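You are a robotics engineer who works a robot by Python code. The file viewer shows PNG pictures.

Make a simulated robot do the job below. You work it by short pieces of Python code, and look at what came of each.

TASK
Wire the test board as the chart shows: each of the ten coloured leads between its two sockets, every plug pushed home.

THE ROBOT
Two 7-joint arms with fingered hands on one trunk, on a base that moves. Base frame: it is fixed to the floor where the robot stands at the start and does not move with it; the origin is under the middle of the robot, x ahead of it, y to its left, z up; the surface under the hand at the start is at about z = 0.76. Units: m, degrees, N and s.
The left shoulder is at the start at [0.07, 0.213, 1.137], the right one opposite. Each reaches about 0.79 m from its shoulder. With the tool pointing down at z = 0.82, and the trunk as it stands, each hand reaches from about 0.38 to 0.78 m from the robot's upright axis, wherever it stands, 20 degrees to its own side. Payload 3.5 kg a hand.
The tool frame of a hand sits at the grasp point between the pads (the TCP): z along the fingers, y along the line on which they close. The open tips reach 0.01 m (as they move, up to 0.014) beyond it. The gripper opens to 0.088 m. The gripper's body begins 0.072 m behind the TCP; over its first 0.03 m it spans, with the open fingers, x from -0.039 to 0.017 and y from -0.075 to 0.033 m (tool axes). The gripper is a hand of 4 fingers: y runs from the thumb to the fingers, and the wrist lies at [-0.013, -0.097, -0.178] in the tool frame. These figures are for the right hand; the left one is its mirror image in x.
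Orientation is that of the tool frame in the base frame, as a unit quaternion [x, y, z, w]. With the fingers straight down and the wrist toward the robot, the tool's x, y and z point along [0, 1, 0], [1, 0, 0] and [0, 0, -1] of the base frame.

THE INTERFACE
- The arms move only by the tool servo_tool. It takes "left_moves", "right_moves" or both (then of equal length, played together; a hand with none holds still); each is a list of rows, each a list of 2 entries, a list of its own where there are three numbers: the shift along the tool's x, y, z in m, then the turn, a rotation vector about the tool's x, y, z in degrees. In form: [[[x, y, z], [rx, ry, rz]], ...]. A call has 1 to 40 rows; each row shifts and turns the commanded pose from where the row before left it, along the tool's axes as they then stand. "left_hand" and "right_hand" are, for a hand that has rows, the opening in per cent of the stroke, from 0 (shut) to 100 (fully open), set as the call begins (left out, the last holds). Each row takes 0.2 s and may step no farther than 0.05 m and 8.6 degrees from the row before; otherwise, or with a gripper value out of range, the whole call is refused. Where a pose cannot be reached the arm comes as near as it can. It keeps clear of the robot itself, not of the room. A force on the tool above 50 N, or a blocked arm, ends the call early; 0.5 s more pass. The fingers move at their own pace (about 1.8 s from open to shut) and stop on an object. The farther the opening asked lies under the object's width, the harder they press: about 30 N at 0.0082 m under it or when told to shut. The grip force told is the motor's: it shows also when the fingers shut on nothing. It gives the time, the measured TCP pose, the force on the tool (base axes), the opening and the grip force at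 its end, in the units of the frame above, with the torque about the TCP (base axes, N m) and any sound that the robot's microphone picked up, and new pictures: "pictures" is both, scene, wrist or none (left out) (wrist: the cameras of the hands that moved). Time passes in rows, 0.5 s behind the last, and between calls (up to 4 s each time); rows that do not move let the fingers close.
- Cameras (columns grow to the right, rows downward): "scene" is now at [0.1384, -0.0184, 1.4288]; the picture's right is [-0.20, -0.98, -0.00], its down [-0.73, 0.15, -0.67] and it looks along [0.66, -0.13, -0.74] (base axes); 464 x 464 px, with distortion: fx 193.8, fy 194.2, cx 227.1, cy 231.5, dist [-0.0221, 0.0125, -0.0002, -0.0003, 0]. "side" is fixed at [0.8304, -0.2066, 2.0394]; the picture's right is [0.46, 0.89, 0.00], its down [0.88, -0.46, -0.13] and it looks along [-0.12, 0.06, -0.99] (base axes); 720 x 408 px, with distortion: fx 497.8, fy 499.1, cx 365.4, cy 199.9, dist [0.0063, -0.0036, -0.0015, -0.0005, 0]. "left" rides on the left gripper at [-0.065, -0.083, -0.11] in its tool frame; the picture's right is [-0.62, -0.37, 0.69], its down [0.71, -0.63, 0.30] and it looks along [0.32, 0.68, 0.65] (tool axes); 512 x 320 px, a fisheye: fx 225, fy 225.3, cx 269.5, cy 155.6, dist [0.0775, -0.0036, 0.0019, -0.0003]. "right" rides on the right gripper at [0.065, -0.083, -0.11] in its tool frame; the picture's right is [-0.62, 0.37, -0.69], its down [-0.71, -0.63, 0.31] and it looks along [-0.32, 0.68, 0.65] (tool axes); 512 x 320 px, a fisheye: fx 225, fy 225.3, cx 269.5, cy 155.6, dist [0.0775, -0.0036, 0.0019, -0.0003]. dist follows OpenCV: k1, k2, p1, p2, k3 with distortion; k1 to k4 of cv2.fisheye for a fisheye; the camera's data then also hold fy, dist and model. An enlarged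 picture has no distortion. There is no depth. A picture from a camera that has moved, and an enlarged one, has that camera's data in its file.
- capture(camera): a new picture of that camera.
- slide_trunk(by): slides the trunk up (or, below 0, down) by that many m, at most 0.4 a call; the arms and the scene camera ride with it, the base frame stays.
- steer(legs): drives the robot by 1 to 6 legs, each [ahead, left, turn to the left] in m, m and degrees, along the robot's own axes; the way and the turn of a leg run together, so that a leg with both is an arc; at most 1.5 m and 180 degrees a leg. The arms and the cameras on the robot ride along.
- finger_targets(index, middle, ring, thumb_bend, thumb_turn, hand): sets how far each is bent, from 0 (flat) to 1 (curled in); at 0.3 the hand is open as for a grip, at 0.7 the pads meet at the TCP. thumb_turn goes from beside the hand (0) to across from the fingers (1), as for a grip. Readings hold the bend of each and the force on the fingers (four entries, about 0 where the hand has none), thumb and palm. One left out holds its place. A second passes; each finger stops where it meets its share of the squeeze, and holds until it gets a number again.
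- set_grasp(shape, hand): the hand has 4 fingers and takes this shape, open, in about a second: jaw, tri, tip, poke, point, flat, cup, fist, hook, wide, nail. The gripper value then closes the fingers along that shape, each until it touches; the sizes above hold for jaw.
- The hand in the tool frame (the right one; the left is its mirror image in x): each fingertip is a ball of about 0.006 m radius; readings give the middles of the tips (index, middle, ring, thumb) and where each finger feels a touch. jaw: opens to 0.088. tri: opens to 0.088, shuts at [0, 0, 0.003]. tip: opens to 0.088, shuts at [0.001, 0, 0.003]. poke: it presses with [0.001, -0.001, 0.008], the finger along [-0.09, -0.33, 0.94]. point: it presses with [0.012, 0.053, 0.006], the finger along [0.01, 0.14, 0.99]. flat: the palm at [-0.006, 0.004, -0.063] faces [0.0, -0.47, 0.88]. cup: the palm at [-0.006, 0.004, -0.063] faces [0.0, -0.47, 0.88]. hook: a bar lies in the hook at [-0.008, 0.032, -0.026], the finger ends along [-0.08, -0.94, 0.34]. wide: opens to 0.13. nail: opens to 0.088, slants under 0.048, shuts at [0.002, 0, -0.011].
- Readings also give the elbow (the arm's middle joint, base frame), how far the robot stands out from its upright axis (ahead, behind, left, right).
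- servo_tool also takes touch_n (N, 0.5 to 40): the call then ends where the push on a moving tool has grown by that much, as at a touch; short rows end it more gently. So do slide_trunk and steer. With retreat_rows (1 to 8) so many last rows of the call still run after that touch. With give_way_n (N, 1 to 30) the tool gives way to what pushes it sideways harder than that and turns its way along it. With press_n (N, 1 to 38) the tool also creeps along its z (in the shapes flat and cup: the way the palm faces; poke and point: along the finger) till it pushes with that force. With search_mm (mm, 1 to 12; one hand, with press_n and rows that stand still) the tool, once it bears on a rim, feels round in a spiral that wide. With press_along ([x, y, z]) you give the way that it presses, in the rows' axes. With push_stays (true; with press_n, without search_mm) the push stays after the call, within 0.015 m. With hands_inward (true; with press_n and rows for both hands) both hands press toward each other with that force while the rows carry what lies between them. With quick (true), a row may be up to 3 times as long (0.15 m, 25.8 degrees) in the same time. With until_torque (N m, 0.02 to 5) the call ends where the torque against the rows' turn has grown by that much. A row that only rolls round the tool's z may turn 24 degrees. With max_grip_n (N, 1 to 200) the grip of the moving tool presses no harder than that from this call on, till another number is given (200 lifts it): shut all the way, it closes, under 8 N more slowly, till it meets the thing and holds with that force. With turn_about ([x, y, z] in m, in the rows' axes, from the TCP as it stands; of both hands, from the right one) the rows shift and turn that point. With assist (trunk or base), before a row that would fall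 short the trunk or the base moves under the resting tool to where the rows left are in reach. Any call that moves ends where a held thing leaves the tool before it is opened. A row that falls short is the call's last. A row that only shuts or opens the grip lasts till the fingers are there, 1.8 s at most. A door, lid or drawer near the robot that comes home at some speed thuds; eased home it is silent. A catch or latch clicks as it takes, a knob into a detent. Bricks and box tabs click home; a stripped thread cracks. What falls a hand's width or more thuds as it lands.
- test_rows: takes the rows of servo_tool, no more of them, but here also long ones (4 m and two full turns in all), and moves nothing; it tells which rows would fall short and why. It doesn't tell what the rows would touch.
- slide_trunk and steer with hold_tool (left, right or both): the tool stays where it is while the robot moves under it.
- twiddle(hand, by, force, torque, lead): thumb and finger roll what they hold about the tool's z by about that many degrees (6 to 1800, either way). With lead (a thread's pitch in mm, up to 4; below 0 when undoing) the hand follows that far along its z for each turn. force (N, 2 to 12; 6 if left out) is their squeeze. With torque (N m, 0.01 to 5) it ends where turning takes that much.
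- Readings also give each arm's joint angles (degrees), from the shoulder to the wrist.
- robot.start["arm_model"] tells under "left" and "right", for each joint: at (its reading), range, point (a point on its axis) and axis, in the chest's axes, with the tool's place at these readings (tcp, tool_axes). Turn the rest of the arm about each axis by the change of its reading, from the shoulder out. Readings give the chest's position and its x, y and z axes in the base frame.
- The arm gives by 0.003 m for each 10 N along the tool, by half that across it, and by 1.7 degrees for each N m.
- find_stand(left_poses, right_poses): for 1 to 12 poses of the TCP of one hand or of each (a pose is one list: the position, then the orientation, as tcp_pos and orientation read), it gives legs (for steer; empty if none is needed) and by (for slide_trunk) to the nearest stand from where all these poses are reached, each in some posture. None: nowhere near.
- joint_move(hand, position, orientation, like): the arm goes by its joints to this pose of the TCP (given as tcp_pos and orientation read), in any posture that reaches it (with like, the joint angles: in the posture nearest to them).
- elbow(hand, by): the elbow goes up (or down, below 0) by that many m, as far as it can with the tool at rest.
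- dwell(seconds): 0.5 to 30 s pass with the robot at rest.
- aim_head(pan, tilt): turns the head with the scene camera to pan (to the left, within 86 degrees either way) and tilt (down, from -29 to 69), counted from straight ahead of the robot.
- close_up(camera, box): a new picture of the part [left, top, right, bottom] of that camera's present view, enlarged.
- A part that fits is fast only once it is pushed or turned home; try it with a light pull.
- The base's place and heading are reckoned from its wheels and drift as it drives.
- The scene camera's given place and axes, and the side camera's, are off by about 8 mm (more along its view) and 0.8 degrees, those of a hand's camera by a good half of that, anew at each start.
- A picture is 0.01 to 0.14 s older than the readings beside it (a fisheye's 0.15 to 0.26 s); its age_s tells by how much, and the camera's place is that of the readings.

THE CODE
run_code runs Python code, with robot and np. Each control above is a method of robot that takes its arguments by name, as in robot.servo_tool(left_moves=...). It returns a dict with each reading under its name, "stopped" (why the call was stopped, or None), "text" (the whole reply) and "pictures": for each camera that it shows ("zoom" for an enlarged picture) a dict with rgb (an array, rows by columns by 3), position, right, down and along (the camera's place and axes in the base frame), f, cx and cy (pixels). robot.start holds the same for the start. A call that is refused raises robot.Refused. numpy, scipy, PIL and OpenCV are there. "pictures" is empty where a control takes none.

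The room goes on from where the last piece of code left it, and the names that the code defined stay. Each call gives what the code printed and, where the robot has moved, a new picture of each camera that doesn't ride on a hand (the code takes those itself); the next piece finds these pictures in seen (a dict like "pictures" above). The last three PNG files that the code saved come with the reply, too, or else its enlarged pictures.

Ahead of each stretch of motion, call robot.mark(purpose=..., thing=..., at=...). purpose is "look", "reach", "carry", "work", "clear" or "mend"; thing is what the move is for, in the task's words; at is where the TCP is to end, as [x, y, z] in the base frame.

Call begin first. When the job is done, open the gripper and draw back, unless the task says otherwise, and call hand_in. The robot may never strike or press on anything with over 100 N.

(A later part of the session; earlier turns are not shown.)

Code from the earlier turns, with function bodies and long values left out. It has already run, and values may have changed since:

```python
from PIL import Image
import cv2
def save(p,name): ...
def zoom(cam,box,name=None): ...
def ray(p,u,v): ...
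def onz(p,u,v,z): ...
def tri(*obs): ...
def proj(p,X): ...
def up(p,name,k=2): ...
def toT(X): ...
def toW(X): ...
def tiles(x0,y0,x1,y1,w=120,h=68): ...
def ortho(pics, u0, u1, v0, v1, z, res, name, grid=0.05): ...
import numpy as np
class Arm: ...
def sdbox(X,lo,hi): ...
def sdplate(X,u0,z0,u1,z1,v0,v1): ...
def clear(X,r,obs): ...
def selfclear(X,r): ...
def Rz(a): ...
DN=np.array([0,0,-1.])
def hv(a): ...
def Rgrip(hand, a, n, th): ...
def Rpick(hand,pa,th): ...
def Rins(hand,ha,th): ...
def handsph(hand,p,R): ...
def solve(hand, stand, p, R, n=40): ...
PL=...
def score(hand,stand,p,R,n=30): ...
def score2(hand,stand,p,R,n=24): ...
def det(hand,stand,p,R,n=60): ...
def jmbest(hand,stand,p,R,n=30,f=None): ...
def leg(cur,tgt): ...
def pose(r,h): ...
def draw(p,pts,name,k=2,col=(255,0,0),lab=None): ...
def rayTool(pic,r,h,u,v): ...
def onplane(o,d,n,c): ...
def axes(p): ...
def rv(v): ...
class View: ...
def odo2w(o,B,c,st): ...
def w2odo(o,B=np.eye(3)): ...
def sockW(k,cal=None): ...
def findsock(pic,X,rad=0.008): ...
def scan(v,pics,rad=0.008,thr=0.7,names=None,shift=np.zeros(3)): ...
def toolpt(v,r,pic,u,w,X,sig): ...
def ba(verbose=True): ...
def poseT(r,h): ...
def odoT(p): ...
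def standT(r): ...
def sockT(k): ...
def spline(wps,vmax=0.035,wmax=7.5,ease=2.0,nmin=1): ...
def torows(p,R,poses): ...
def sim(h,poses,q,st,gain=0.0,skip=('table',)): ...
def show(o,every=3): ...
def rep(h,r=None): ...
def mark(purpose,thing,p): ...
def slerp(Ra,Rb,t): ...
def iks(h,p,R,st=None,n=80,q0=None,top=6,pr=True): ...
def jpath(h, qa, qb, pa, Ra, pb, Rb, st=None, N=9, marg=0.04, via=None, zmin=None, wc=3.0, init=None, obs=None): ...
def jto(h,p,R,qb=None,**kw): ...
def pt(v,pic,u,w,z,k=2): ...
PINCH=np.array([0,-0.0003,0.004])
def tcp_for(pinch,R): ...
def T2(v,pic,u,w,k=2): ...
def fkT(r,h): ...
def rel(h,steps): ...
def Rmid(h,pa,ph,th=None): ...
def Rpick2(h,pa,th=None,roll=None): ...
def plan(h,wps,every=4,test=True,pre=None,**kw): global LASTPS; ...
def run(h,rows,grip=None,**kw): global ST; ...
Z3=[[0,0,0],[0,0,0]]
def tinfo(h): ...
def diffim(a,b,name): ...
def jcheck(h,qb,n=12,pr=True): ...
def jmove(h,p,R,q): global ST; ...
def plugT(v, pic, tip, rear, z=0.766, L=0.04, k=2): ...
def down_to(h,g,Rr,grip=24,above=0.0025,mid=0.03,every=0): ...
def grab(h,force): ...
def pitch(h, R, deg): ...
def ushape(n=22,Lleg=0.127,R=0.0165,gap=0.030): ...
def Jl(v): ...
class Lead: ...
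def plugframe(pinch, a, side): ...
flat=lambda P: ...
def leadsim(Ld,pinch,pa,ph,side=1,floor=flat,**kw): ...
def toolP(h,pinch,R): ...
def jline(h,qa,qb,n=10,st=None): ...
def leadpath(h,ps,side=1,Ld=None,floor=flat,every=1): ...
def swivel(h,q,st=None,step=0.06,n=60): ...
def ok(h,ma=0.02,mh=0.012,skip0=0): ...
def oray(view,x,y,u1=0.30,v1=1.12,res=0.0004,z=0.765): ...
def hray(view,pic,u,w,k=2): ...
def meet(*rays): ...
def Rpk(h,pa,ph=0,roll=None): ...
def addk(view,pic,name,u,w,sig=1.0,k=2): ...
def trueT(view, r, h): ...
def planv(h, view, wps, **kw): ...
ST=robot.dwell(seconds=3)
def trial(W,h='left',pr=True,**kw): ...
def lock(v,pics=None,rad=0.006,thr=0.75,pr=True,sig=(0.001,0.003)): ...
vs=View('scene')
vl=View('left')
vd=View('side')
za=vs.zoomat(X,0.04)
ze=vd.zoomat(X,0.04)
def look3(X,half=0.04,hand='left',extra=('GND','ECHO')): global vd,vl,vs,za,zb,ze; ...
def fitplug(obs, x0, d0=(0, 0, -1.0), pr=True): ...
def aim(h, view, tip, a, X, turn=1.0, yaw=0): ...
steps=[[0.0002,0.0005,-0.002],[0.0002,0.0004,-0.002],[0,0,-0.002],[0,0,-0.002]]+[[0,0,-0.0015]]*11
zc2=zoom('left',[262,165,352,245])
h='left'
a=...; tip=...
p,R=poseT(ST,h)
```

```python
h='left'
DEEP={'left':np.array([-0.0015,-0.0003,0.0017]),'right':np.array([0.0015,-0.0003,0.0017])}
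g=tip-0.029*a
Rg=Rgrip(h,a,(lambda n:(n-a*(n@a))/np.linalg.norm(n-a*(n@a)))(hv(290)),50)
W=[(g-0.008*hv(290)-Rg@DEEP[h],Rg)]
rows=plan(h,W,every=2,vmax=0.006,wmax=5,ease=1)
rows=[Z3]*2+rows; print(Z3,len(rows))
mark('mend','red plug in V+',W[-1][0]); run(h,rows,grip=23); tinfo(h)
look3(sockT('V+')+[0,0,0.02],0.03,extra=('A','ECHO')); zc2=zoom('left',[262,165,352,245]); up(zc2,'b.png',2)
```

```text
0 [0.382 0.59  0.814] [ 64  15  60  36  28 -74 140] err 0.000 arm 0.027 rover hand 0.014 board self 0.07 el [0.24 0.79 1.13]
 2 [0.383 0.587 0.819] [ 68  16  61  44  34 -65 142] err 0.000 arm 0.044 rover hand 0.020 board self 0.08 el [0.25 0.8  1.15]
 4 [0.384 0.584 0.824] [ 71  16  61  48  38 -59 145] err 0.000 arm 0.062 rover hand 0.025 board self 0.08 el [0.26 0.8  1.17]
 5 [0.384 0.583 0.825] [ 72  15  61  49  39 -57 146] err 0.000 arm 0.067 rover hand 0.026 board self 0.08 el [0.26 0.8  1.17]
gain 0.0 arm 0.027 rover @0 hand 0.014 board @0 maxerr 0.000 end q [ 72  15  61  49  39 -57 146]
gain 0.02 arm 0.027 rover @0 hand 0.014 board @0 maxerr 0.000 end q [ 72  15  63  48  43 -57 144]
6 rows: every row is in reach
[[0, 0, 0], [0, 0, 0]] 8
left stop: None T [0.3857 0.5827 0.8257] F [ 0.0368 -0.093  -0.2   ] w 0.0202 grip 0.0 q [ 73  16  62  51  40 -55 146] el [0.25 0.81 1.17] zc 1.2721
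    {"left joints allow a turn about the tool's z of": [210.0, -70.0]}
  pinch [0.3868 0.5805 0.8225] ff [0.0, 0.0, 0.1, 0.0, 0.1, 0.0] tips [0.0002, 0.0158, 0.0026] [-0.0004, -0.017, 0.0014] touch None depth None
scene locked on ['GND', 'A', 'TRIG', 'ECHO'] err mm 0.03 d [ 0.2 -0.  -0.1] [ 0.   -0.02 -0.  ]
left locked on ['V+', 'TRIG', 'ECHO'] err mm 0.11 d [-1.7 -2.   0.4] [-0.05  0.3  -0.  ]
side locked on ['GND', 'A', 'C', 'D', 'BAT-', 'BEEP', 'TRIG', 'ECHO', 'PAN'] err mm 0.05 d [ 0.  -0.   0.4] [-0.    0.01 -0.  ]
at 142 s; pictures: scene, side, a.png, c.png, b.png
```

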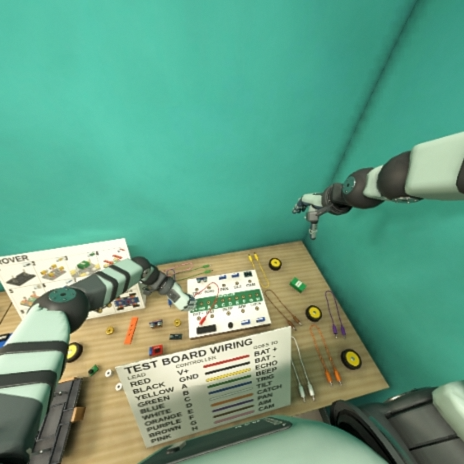

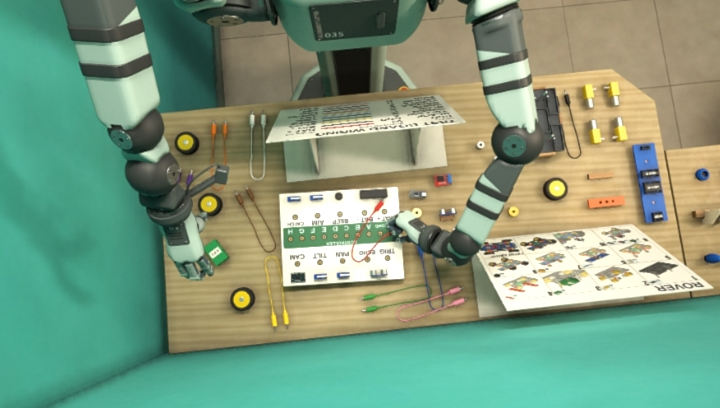

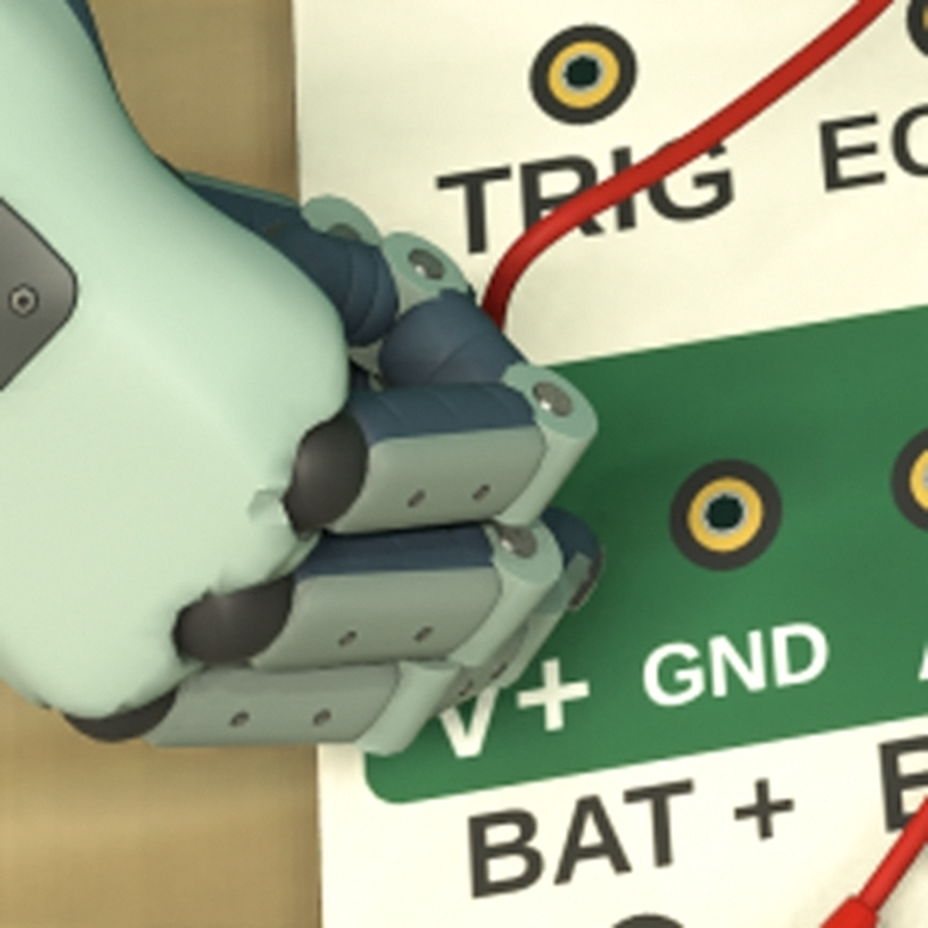

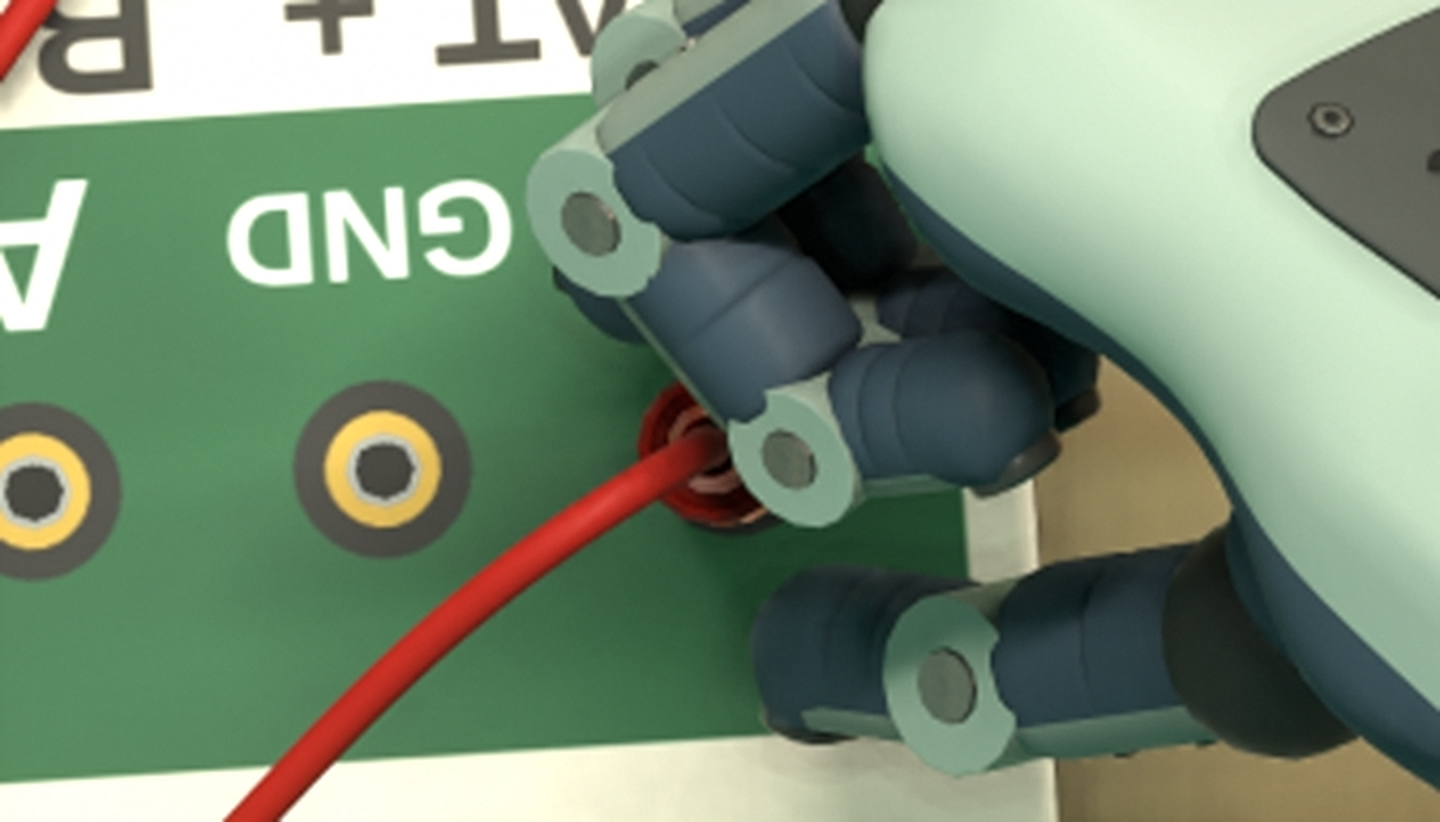

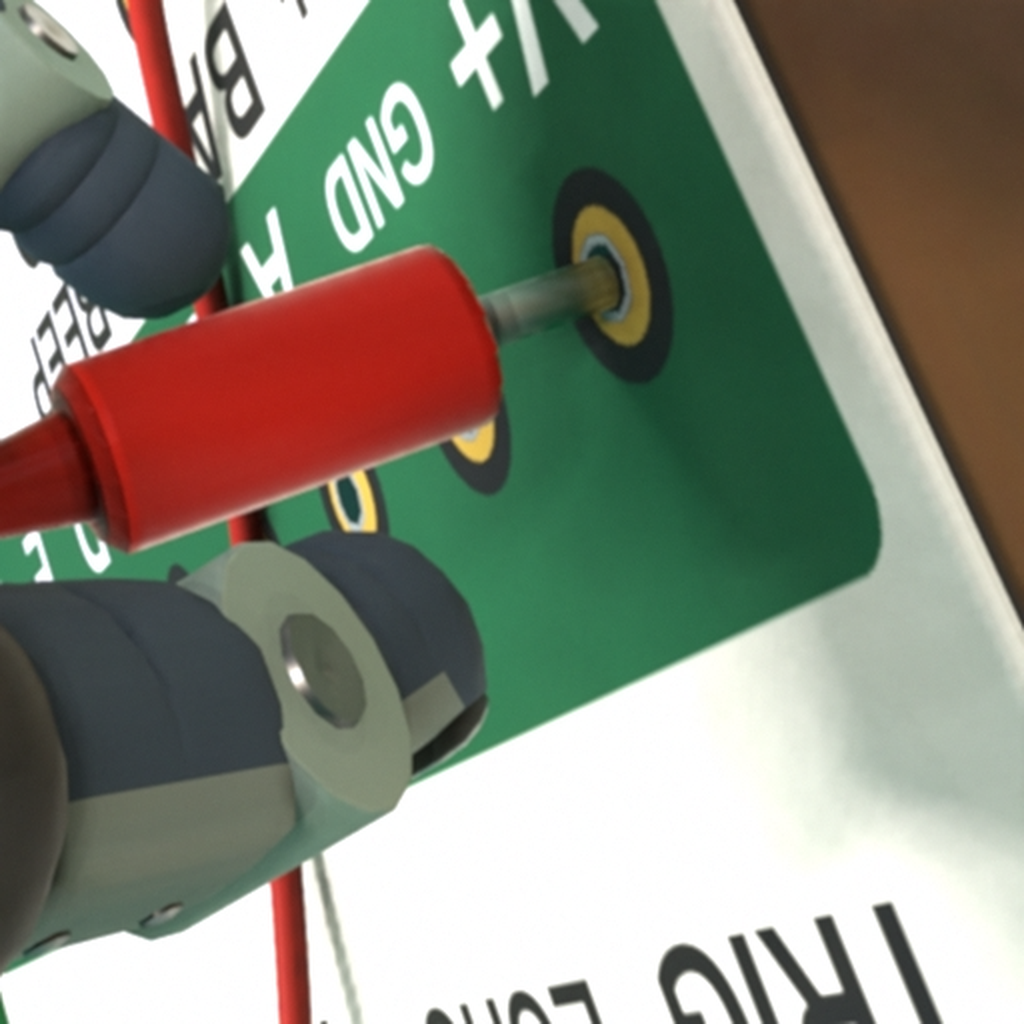

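```python
h='left'
print(proj(vl.fix(zc2),np.array([sockW(k) for k in ('V+','GND','A')]))*2+0.5)
tip,a=fitplug([(vd,ze,'rear',715,452),(vl,zc2,'sil',100,358),(vl,zc2,'sil',400,252),(vl,zc2,'sil',160,541),(vl,zc2,'sil',470,425),(vl,zc2,'rear',92,460),(vl,zc2,'face',462,328),(vl,zc2,'pin',520,284),(vl,zc2,'pin',530,333)],sockT('V+'))
print(tip-sockT('V+'), 'at board plane',tip+a*(0.7991-tip[2])/a[2]-sockT('V+'))
p,R=trueT(vl,ST,h); print('deep pt',p+R@DEEP[h],'barrel mid',tip-0.028*a, 'in tool',R.T@(tip-0.028*a-p),R.T@a)
```

```text
[[609.4292 274.7302]
 [460.741  400.5133]
 [347.7877 496.0662]]
plug tip [0.3839 0.5814 0.7956] dir [-0.062  0.071 -0.996] tilt 5.4 heading 131 max res mm 0.54
[-0.0003 -0.0007 -0.0035] at board plane [-0.0001 -0.001  -0.    ]
deep pt [0.3848 0.5803 0.8244] barrel mid [0.3857 0.5794 0.8235] in tool [-0.0012 -0.0008  0.0031] [-0.6765  0.0224  0.7361]
at 142 s; pictures: none, as the robot has not moved
```

```python
h='left'
p,R=poseT(ST,h); mark('work','red plug into V+',p+[0,0,-0.011])
run(h,rel(h,[0.0008*hv(290)])+[Z3]*7,grip=0,max_grip_n=18); tinfo(h)
zc1=zoom('left',[262,165,352,245]); up(zc1,'a.png',2)
if min(ST[h+'_finger forces'][0],ST[h+'_finger forces'][4])>7:
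    p,R=poseT(ST,h); ax=np.cross(a,DN); M=rv(ax)
    piv=tip+(p-trueT(vl,ST,h)[0])*0
    ps=[(p+np.array([-0.0018,0.0028,-0.001])*t,rv(ax*t)@R) for t in (0.5,1)]
    ps+=[(ps[-1][0]+[0,0,-0.0015*i],ps[-1][1]) for i in range(1,10)]
    run(h,torows(p,R,ps),touch_n=10); tinfo(h); print(poseT(ST,h)[0]-p); print(ST['text'][:300])
    zc2=zoom('left',[262,165,352,245]); up(zc2,'b.png',2)
```

```text
left stop: None T [0.386  0.5829 0.826 ] F [-0.649   0.2808  0.1   ] w 0.0055 grip 8.5 q [ 73  16  62  51  40 -56 146] el [0.25 0.81 1.17] zc 1.2721
    {'left_mean force': [-0.98, 0.31, 0.1], 'left_touch': [[-0.0001, 0.0055, 0.0035], None, None, [0.0002, -0.0063, 0.0028]], 'right_mean force': [-0.15, -0.1, -0.01], "left joints allow a turn about the tool's z of": [210.0, -70.0]}
  pinch [0.3871 0.5807 0.8228] ff [7.8, 0.1, 0.0, 0.0, 7.4, 0.1] tips [-0.0006, 0.0095, 0.0044] [-0.0003, -0.0102, 0.0027] touch [[-0.0001, 0.0055, 0.0035], None, None, [0.0002, -0.0063, 0.0028]] depth [0.0028, None, None, 0.0021]
left stop: stopped in row 11 (left hand): the force on the tool changed by as much as was asked; the commanded pose now lies on the row's line, as far along as the tool got T [0.3845 0.5857 0.8188] F [-0.74    0.7825  2.5   ] w 0.0069 grip 18.1 q [ 70  20  64  53  37 -54 143] el [0.25 0.82 1.16] zc 1.272
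    {'left_touch': [[0.0007, 0.0057, 0.004], None, None, [-0.0001, -0.0063, 0.0022]], "left joints allow a turn about the tool's z of": [190.0, -80.0], 'stopped in row 11 (left hand)': "the force on the tool changed by as much as was asked; the commanded pose now lies on the row's line, as far along as the tool got"}
  pinch [0.3858 0.5833 0.8159] ff [17.4, 0.0, 0.0, 0.0, 17.2, 0.0] tips [-0.001, 0.0083, 0.0038] [0.0004, -0.009, 0.0024] touch [[0.0007, 0.0057, 0.004], None, None, [-0.0001, -0.0063, 0.0022]] depth [0.0026, None, None, 0.0015]
[-0.0015  0.0029 -0.0072]
time_s: 146.9
left_tcp_pos: [0.7917, -0.1068, 0.8188]
left_orientation: [-0.648, 0.669, -0.262, -0.253]
left_contact_force: [-0.4, 1.0, 2.5]
left_torque: [0.01, 0.03, 0.0]
left_grip_width: 0.0069
left_finger_force: 18.1
left_shape: tip
left_bend: [0.67, 1.0, 1.0, 0.66, 1.0]
left_finger forces: [17.4
at 147 s; pictures: scene, side, a.png, b.png
```

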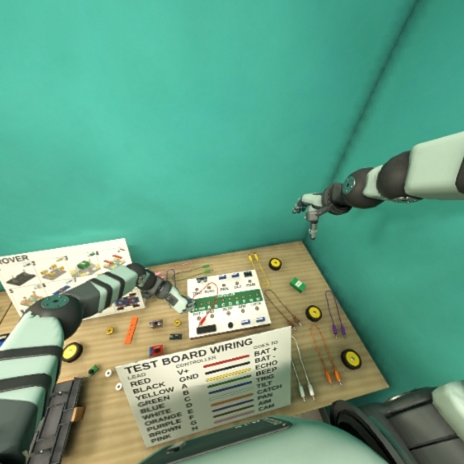

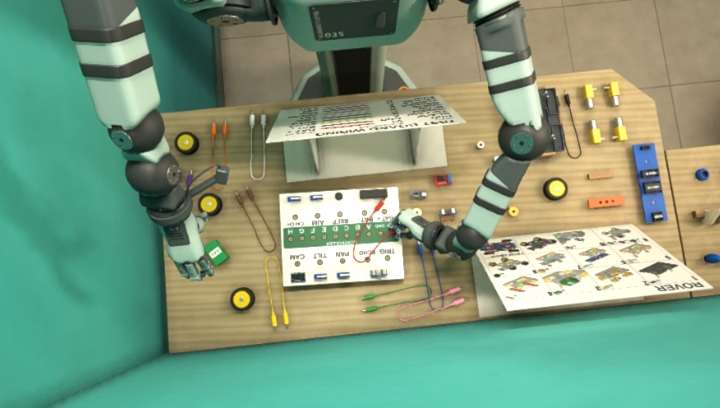

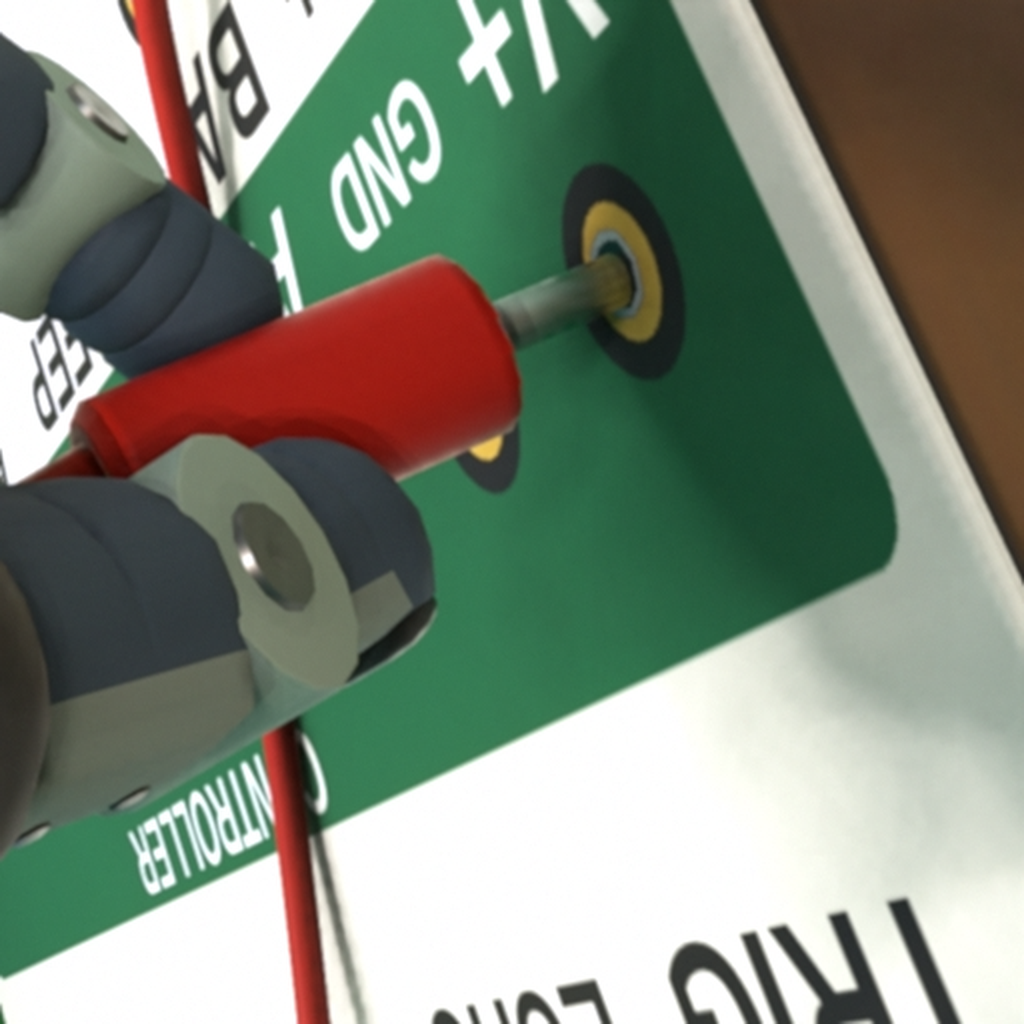

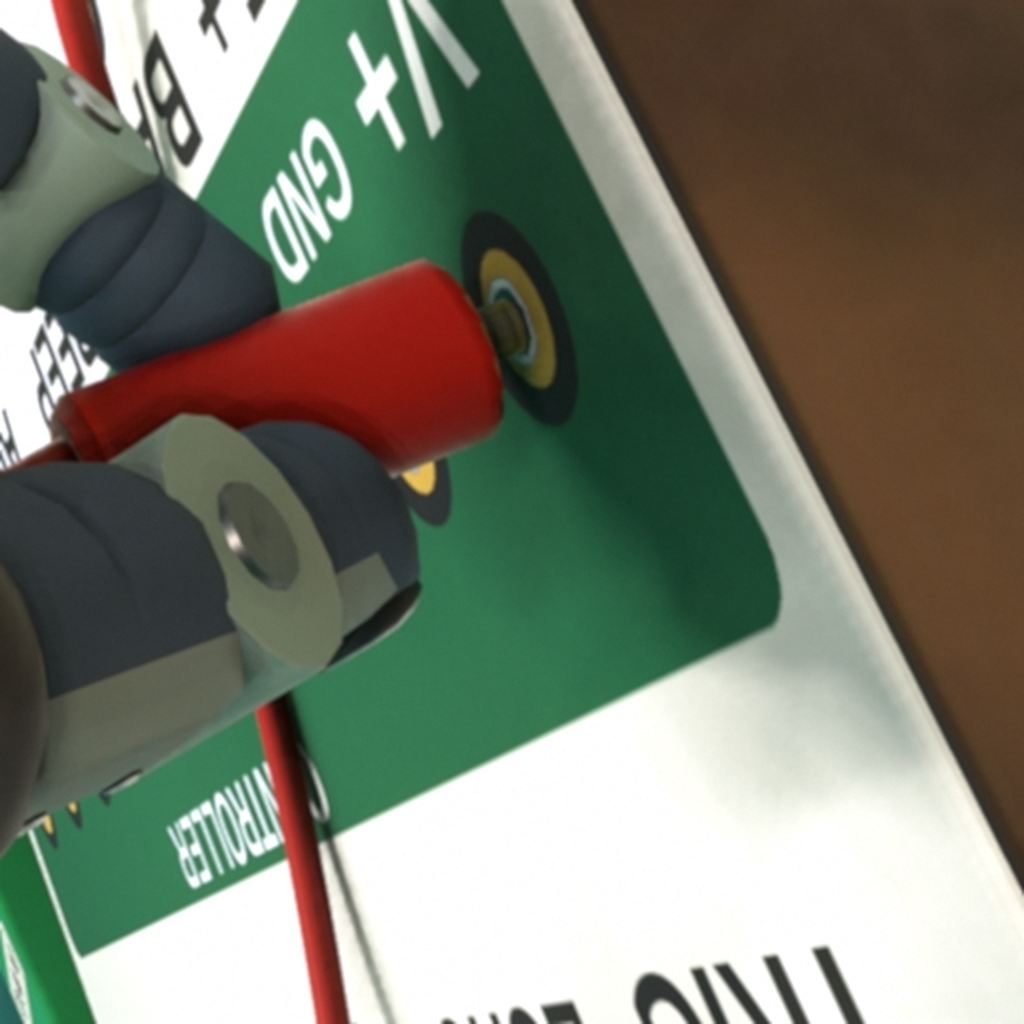

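```python
h='left'
p,R=poseT(ST,h)
run(h,rel(h,[[0,0,-0.0015]]*8),touch_n=16,max_grip_n=22); tinfo(h); print(poseT(ST,h)[0]-p); print(ST['text'][:300])
zc2=zoom('left',[262,165,352,245]); up(zc2,'b.png',2)
```

```text
left stop: stopped in row 8 (left hand): the force on the tool changed by as much as was asked; the commanded pose now lies on the row's line, as far along as the tool got T [0.3832 0.5864 0.8136] F [-1.9256  1.6038  5.8   ] w 0.0058 grip 22.1 q [ 70  19  64  51  36 -55 142] el [0.25 0.81 1.16] zc 1.2708
    {'left_touch': [[0.0, 0.0066, 0.0037], None, None, [0.0004, -0.004, 0.0026]], "left joints allow a turn about the tool's z of": [190.0, -80.0], 'heard': 'snap', 'stopped in row 8 (left hand)': "the force on the tool changed by as much as was asked; the commanded pose now lies on the row's line, as far along as the tool got"}
  pinch [0.3844 0.584  0.8107] ff [21.4, 0.0, 0.0, 0.0, 20.3, 0.0] tips [-0.0012, 0.0089, 0.0026] [0.0007, -0.0097, 0.002] touch [[0.0, 0.0066, 0.0037], None, None, [0.0004, -0.004, 0.0026]] depth [0.0029, None, None, 0.0015]
[-0.0013  0.0007 -0.0052]
time_s: 149.4
left_tcp_pos: [0.7907, -0.1057, 0.8136]
left_orientation: [-0.648, 0.669, -0.262, -0.253]
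left_contact_force: [-1.2, 2.2, 5.8]
left_torque: [-0.01, 0.05, 0.01]
left_grip_width: 0.0058
left_finger_force: 22.1
left_shape: tip
left_bend: [0.67, 1.0, 1.0, 0.67, 1.0]
left_finger forces: [21
at 149 s; pictures: scene, side, b.png
```

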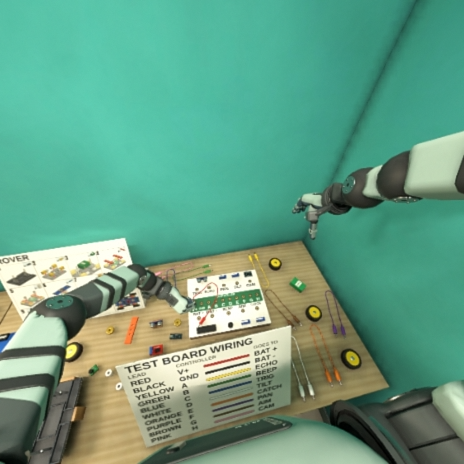

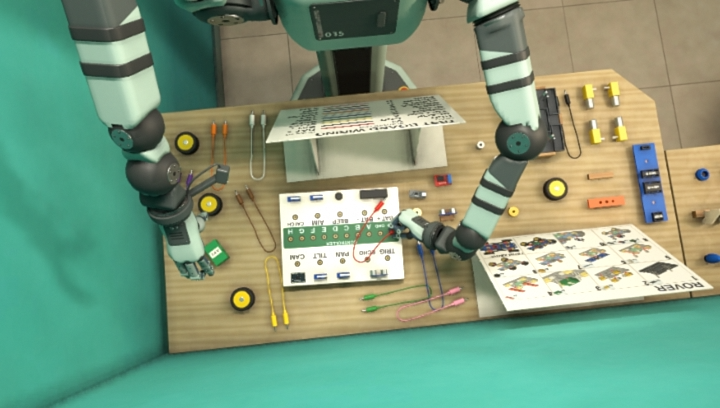

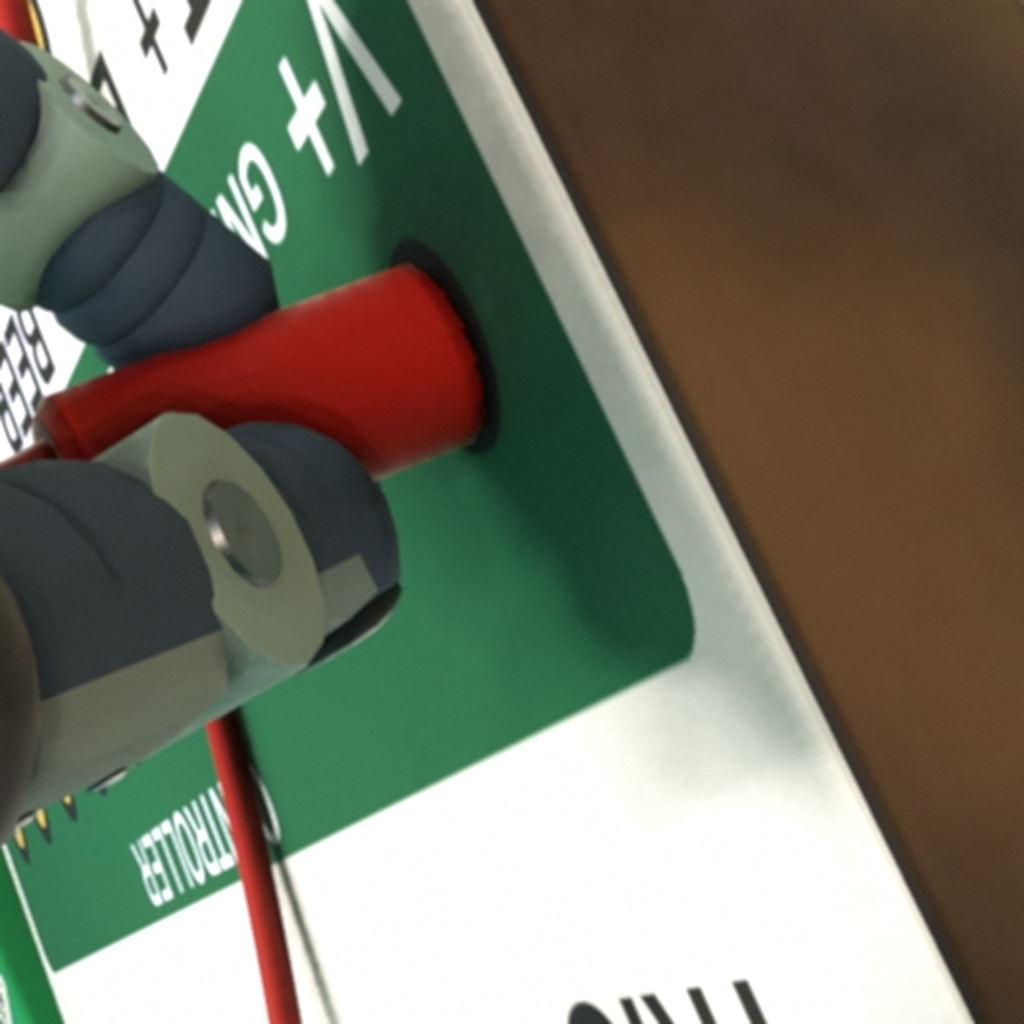

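```python
vs=View('scene'); vd=View('side'); X=toW([0.385,0.535,0.82])
za=vs.zoomat(X,0.10); ze=vd.zoomat(X,0.10); lock(vs); lock(vd)
X=toW([0.34,0.55,0.805]); za2=vs.zoomat(X,0.04); ze2=vd.zoomat(X,0.04)
up(za,'a.png',2); up(ze,'b.png',2)
im=np.hstack([cv2.resize(za2['rgb'],None,fx=2,fy=2)[:822],cv2.resize(ze2['rgb'],None,fx=2,fy=2)[:822]]); Image.fromarray(im).save('c.png'); print(im.shape)
```

```text
scene locked on ['GND', 'A', 'B', 'C', 'BAT+', 'BAT-', 'TRIG', 'ECHO', 'PAN'] err mm 0.06 d [ 0.1  0.  -0.1] [-0.01 -0.01  0.01]
side locked on ['GND', 'A', 'B', 'C', 'D', 'E', 'F', 'BAT+', 'BAT-', 'BEEP', 'AIM', 'TRIG', 'PAN', 'TILT'] err mm 0.08 d [ 0.  -0.   0.4] [-0.   -0.    0.01]
(822, 2368, 3)
at 149 s; pictures: a.png, b.png
```

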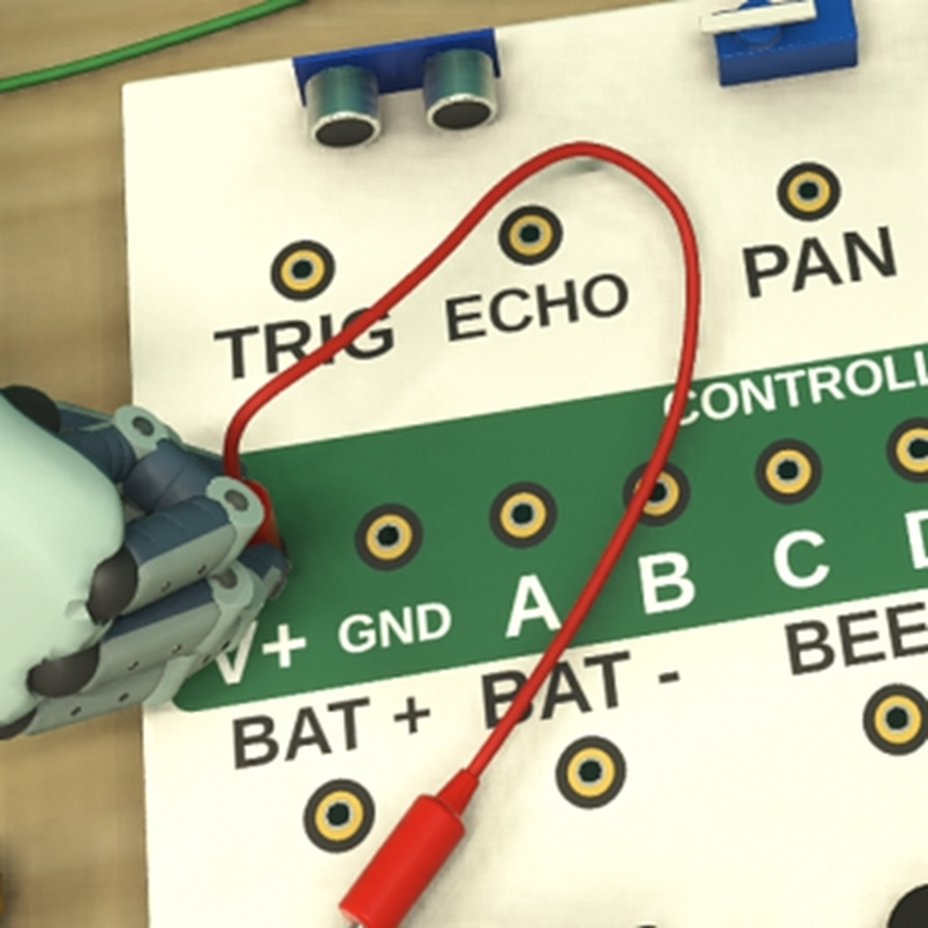

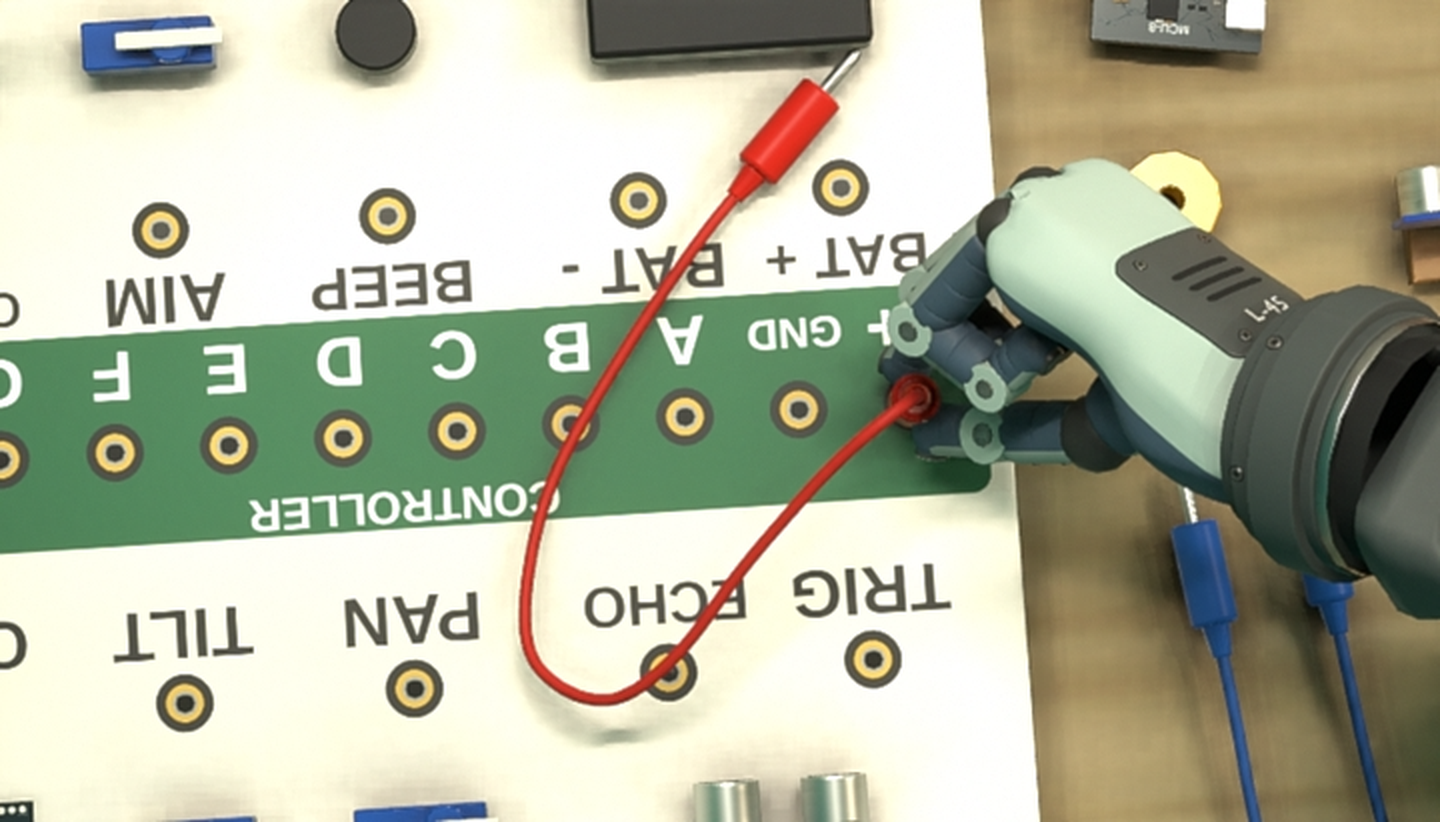

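```python
tip,a=fitplug([(vd,ze,'tip',858,52),(vd,ze,'face',822,93),(vd,ze,'rear',757,168),(vs,za,'rear',441,812),(vs,za,'face',366,914)],[0.30,0.57,0.805],d0=hv(143))
g2=tip-0.029*a; pa2=np.degrees(np.arctan2(a[1],a[0])); print(g2,pa2)
print('battery corners',pt(vd,ze,870,40,0.815),pt(vd,ze,592,57,0.815),pt(vd,ze,870,47,0.80))
h='right'
for nm,(p_,R_) in dict(look=toolP(h,g2+[0,0,0.075],Rpk(h,pa2)),pick=toolP(h,g2,Rpk(h,pa2)),ins50=toolP(h,sockT('BAT+')+[0,0,0.014],Rins(h,50,47)),ins70=toolP(h,sockT('BAT+')+[0,0,0.014],Rins(h,70,47)),left=toolP(h,[0.33,0.68,0.92],Rins(h,60,47))).items():
    print(nm); iks(h,p_,R_,q0=ST[h+'_joint angles'],top=3)
print('black'); PLk=PL['black1']; print(PLk)
st=standT(ST)
for zc in (1.27,1.22,1.19,1.16):
    print(zc); iks('left',*toolP('left',[0.074,1.085,0.7665],Rpk('left',185)),st=st[:3]+(zc,),top=2)
```

```text
plug tip [0.2978 0.5773 0.8129] dir [-0.67   0.7    0.246] tilt 104.2 heading 134 max res mm 1.17
[0.3173 0.557  0.8058] 133.7644523350761
battery corners [0.2961 0.5804 0.815 ] [0.2934 0.5124 0.815 ] [0.296  0.5811 0.8   ]
look
  ik [ 93   8  16  90 -37  -6 -32] jm 31 cl 0.099 gus self 0.07 [0.28 0.28 1.26]
  ik [ 84  24  44  92  -8 -12 -50] jm 47 cl 0.099 gus self 0.10 [0.26 0.21 1.22]
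  ik [ 71  32  68  92  12 -11 -62] jm 52 cl 0.093 chart self 0.11 [0.23 0.18 1.18]
pick
  ik [ 78   6  16  72 -39  -9 -31] jm 29 cl 0.080 chart self 0.06 [0.27 0.29 1.19]
  ik [ 73  17  39  76 -17 -16 -49] jm 40 cl 0.070 chart self 0.08 [0.25 0.24 1.17]
  ik [ 62  25  66  76   7 -17 -68] jm 48 cl 0.060 chart self 0.09 [0.22 0.21 1.13]
ins50
  ik [  82   -1    8   77  -49   -8 -151] jm 21 cl 0.076 gus self 0.05 [0.27 0.32 1.2 ]
  ik [  80  -15  -15   72  -68    6 -137] jm 8 cl 0.076 gus self 0.03 [0.26 0.38 1.2 ]
  ik [ 43  27 104  79  41 -12 147] jm 25 cl 0.030 chart self 0.09 [0.18 0.21 1.07]
ins70
  ik [ 63  17  75  64  36 -40 145] jm 27 cl 0.071 chart self 0.07 [0.24 0.26 1.13]
  ik [  77   -2    9   59  -53  -34 -150] jm 21 cl 0.093 chart self 0.05 [0.27 0.33 1.18]
  ik [ 54  15  97  56  59 -31 127] jm 25 cl 0.044 chart self 0.06 [0.22 0.27 1.1 ]
left
  ik [  94   -3   32   83  -26  -20 -151] jm 20 cl 0.134 chart self 0.05 [0.28 0.35 1.27]
  ik [  99  -20    5   78  -56   -8 -131] jm 3 cl 0.134 chart self 0.02 [0.26 0.42 1.29]
  ik [  85    8   54   85    0  -22 -168] jm 4 cl 0.132 chart self 0.07 [0.28 0.3  1.23]
black
(0.072, 1.085, 185)
1.27
no IK
1.22
no IK
1.19
  ik [  65   59   13   37    0  -93 -133] jm 22 cl 0.070 motors self 0.17 [0.12 0.99 1.1 ]
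  ik [  57   61   20   31  -25  -96 -110] jm 19 cl 0.070 motors self 0.17 [0.1  1.   1.09]
1.16
  ik [  80   61   -2   47   -8  -90 -126] jm 25 cl 0.070 motors self 0.17 [0.12 1.   1.11]
  ik [  70   64    7   40  -37  -94 -101] jm 21 cl 0.070 motors self 0.18 [0.1  1.01 1.09]
at 149 s; pictures: none, as the robot has not moved
```

```python
vl=View('left'); zb=vl.zoomat(toW(g2),0.035); up(zb,'a.png',2); up(za2,'b.png',2); up(ze2,'c.png',2)
```

```text
at 149 s; pictures: a.png, b.png, c.png
```

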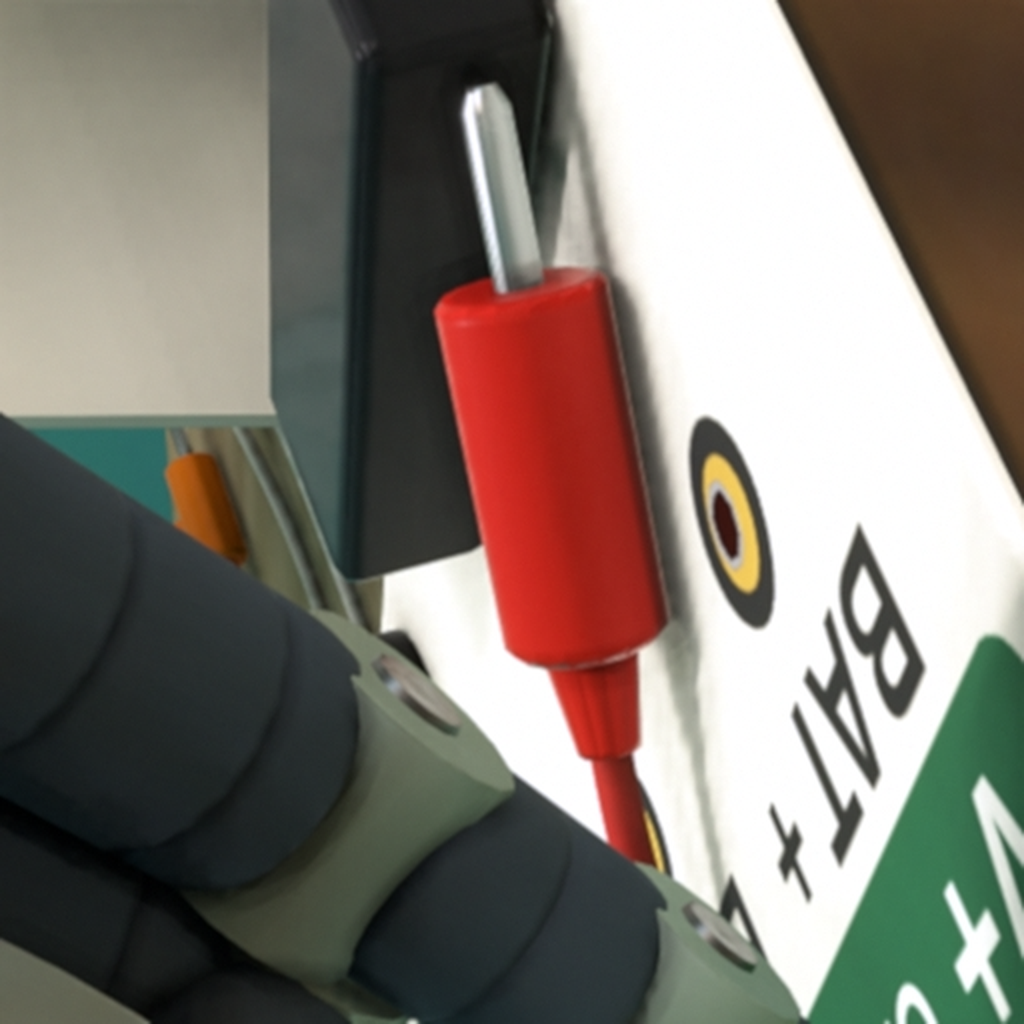

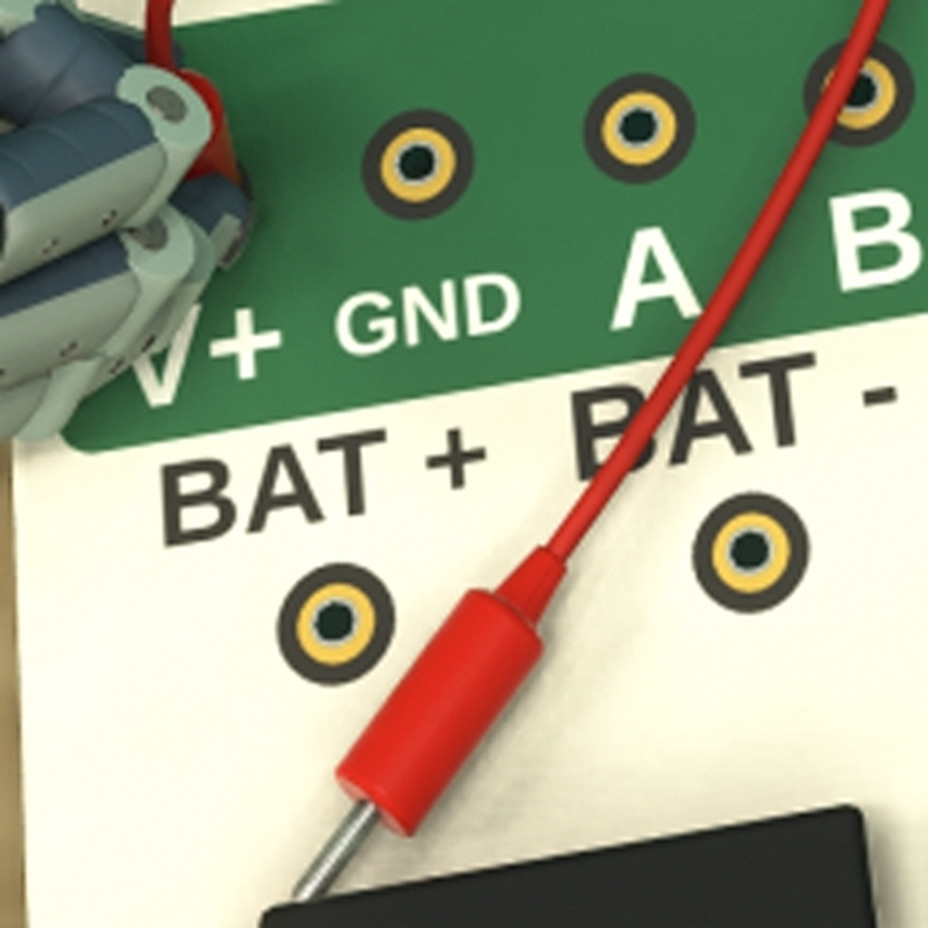

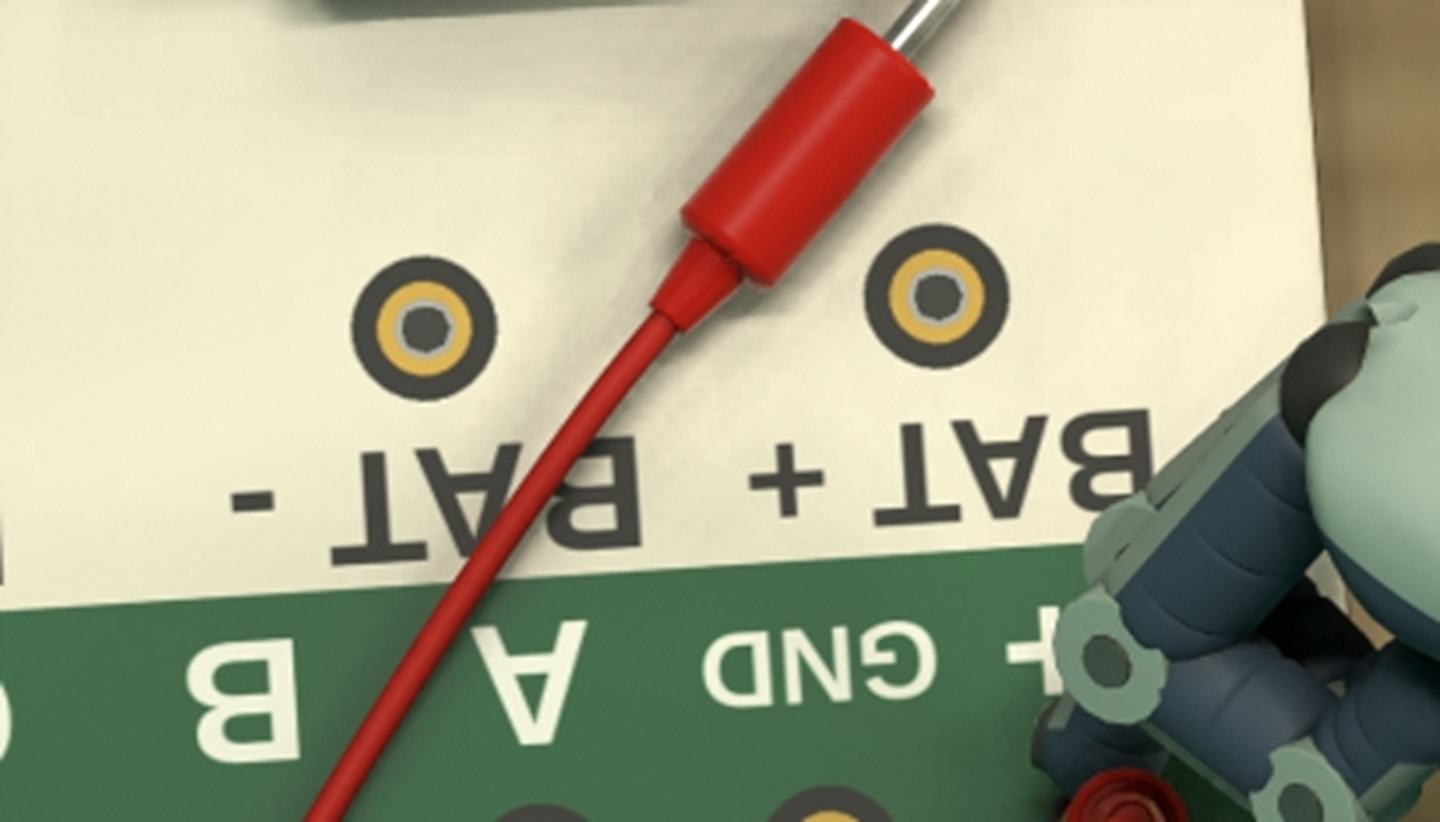

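```python
z=0.8051
A=[pt(vs,za2,*c,z) for c in ((300,898),(374,803),(506,618),(552,559))]; B=[pt(vd,ze2,*c,z) for c in ((888,56),(724,251),(667,318))]
print(np.round(A,4),np.round(B,4)); print([round(float(np.linalg.norm(x-A[0])),4) for x in A],[round(float(np.linalg.norm(x-B[0])),4) for x in B])
print('dia',np.linalg.norm(pt(vd,ze2,843,17,z)-pt(vd,ze2,934,94,z)))
d=B[0]-B[1]; pa2=np.degrees(np.arctan2(d[1],d[0])); d/=np.linalg.norm(d); g2=(B[0]+B[1])/2-0.002*d; print(g2,pa2)
```

```text
[[0.2978 0.5769 0.8051]
 [0.3064 0.5674 0.8051]
 [0.3239 0.5497 0.8051]
 [0.3295 0.5435 0.8051]] [[0.3068 0.5678 0.8051]
 [0.3242 0.55   0.8051]
 [0.3301 0.5438 0.8051]]
[0.0, 0.0128, 0.0377, 0.0461] [0.0, 0.0249, 0.0334]
dia 0.011596633864098276
[0.3169 0.5575 0.8051] 134.16559272461734
at 149 s; pictures: none, as the robot has not moved
```

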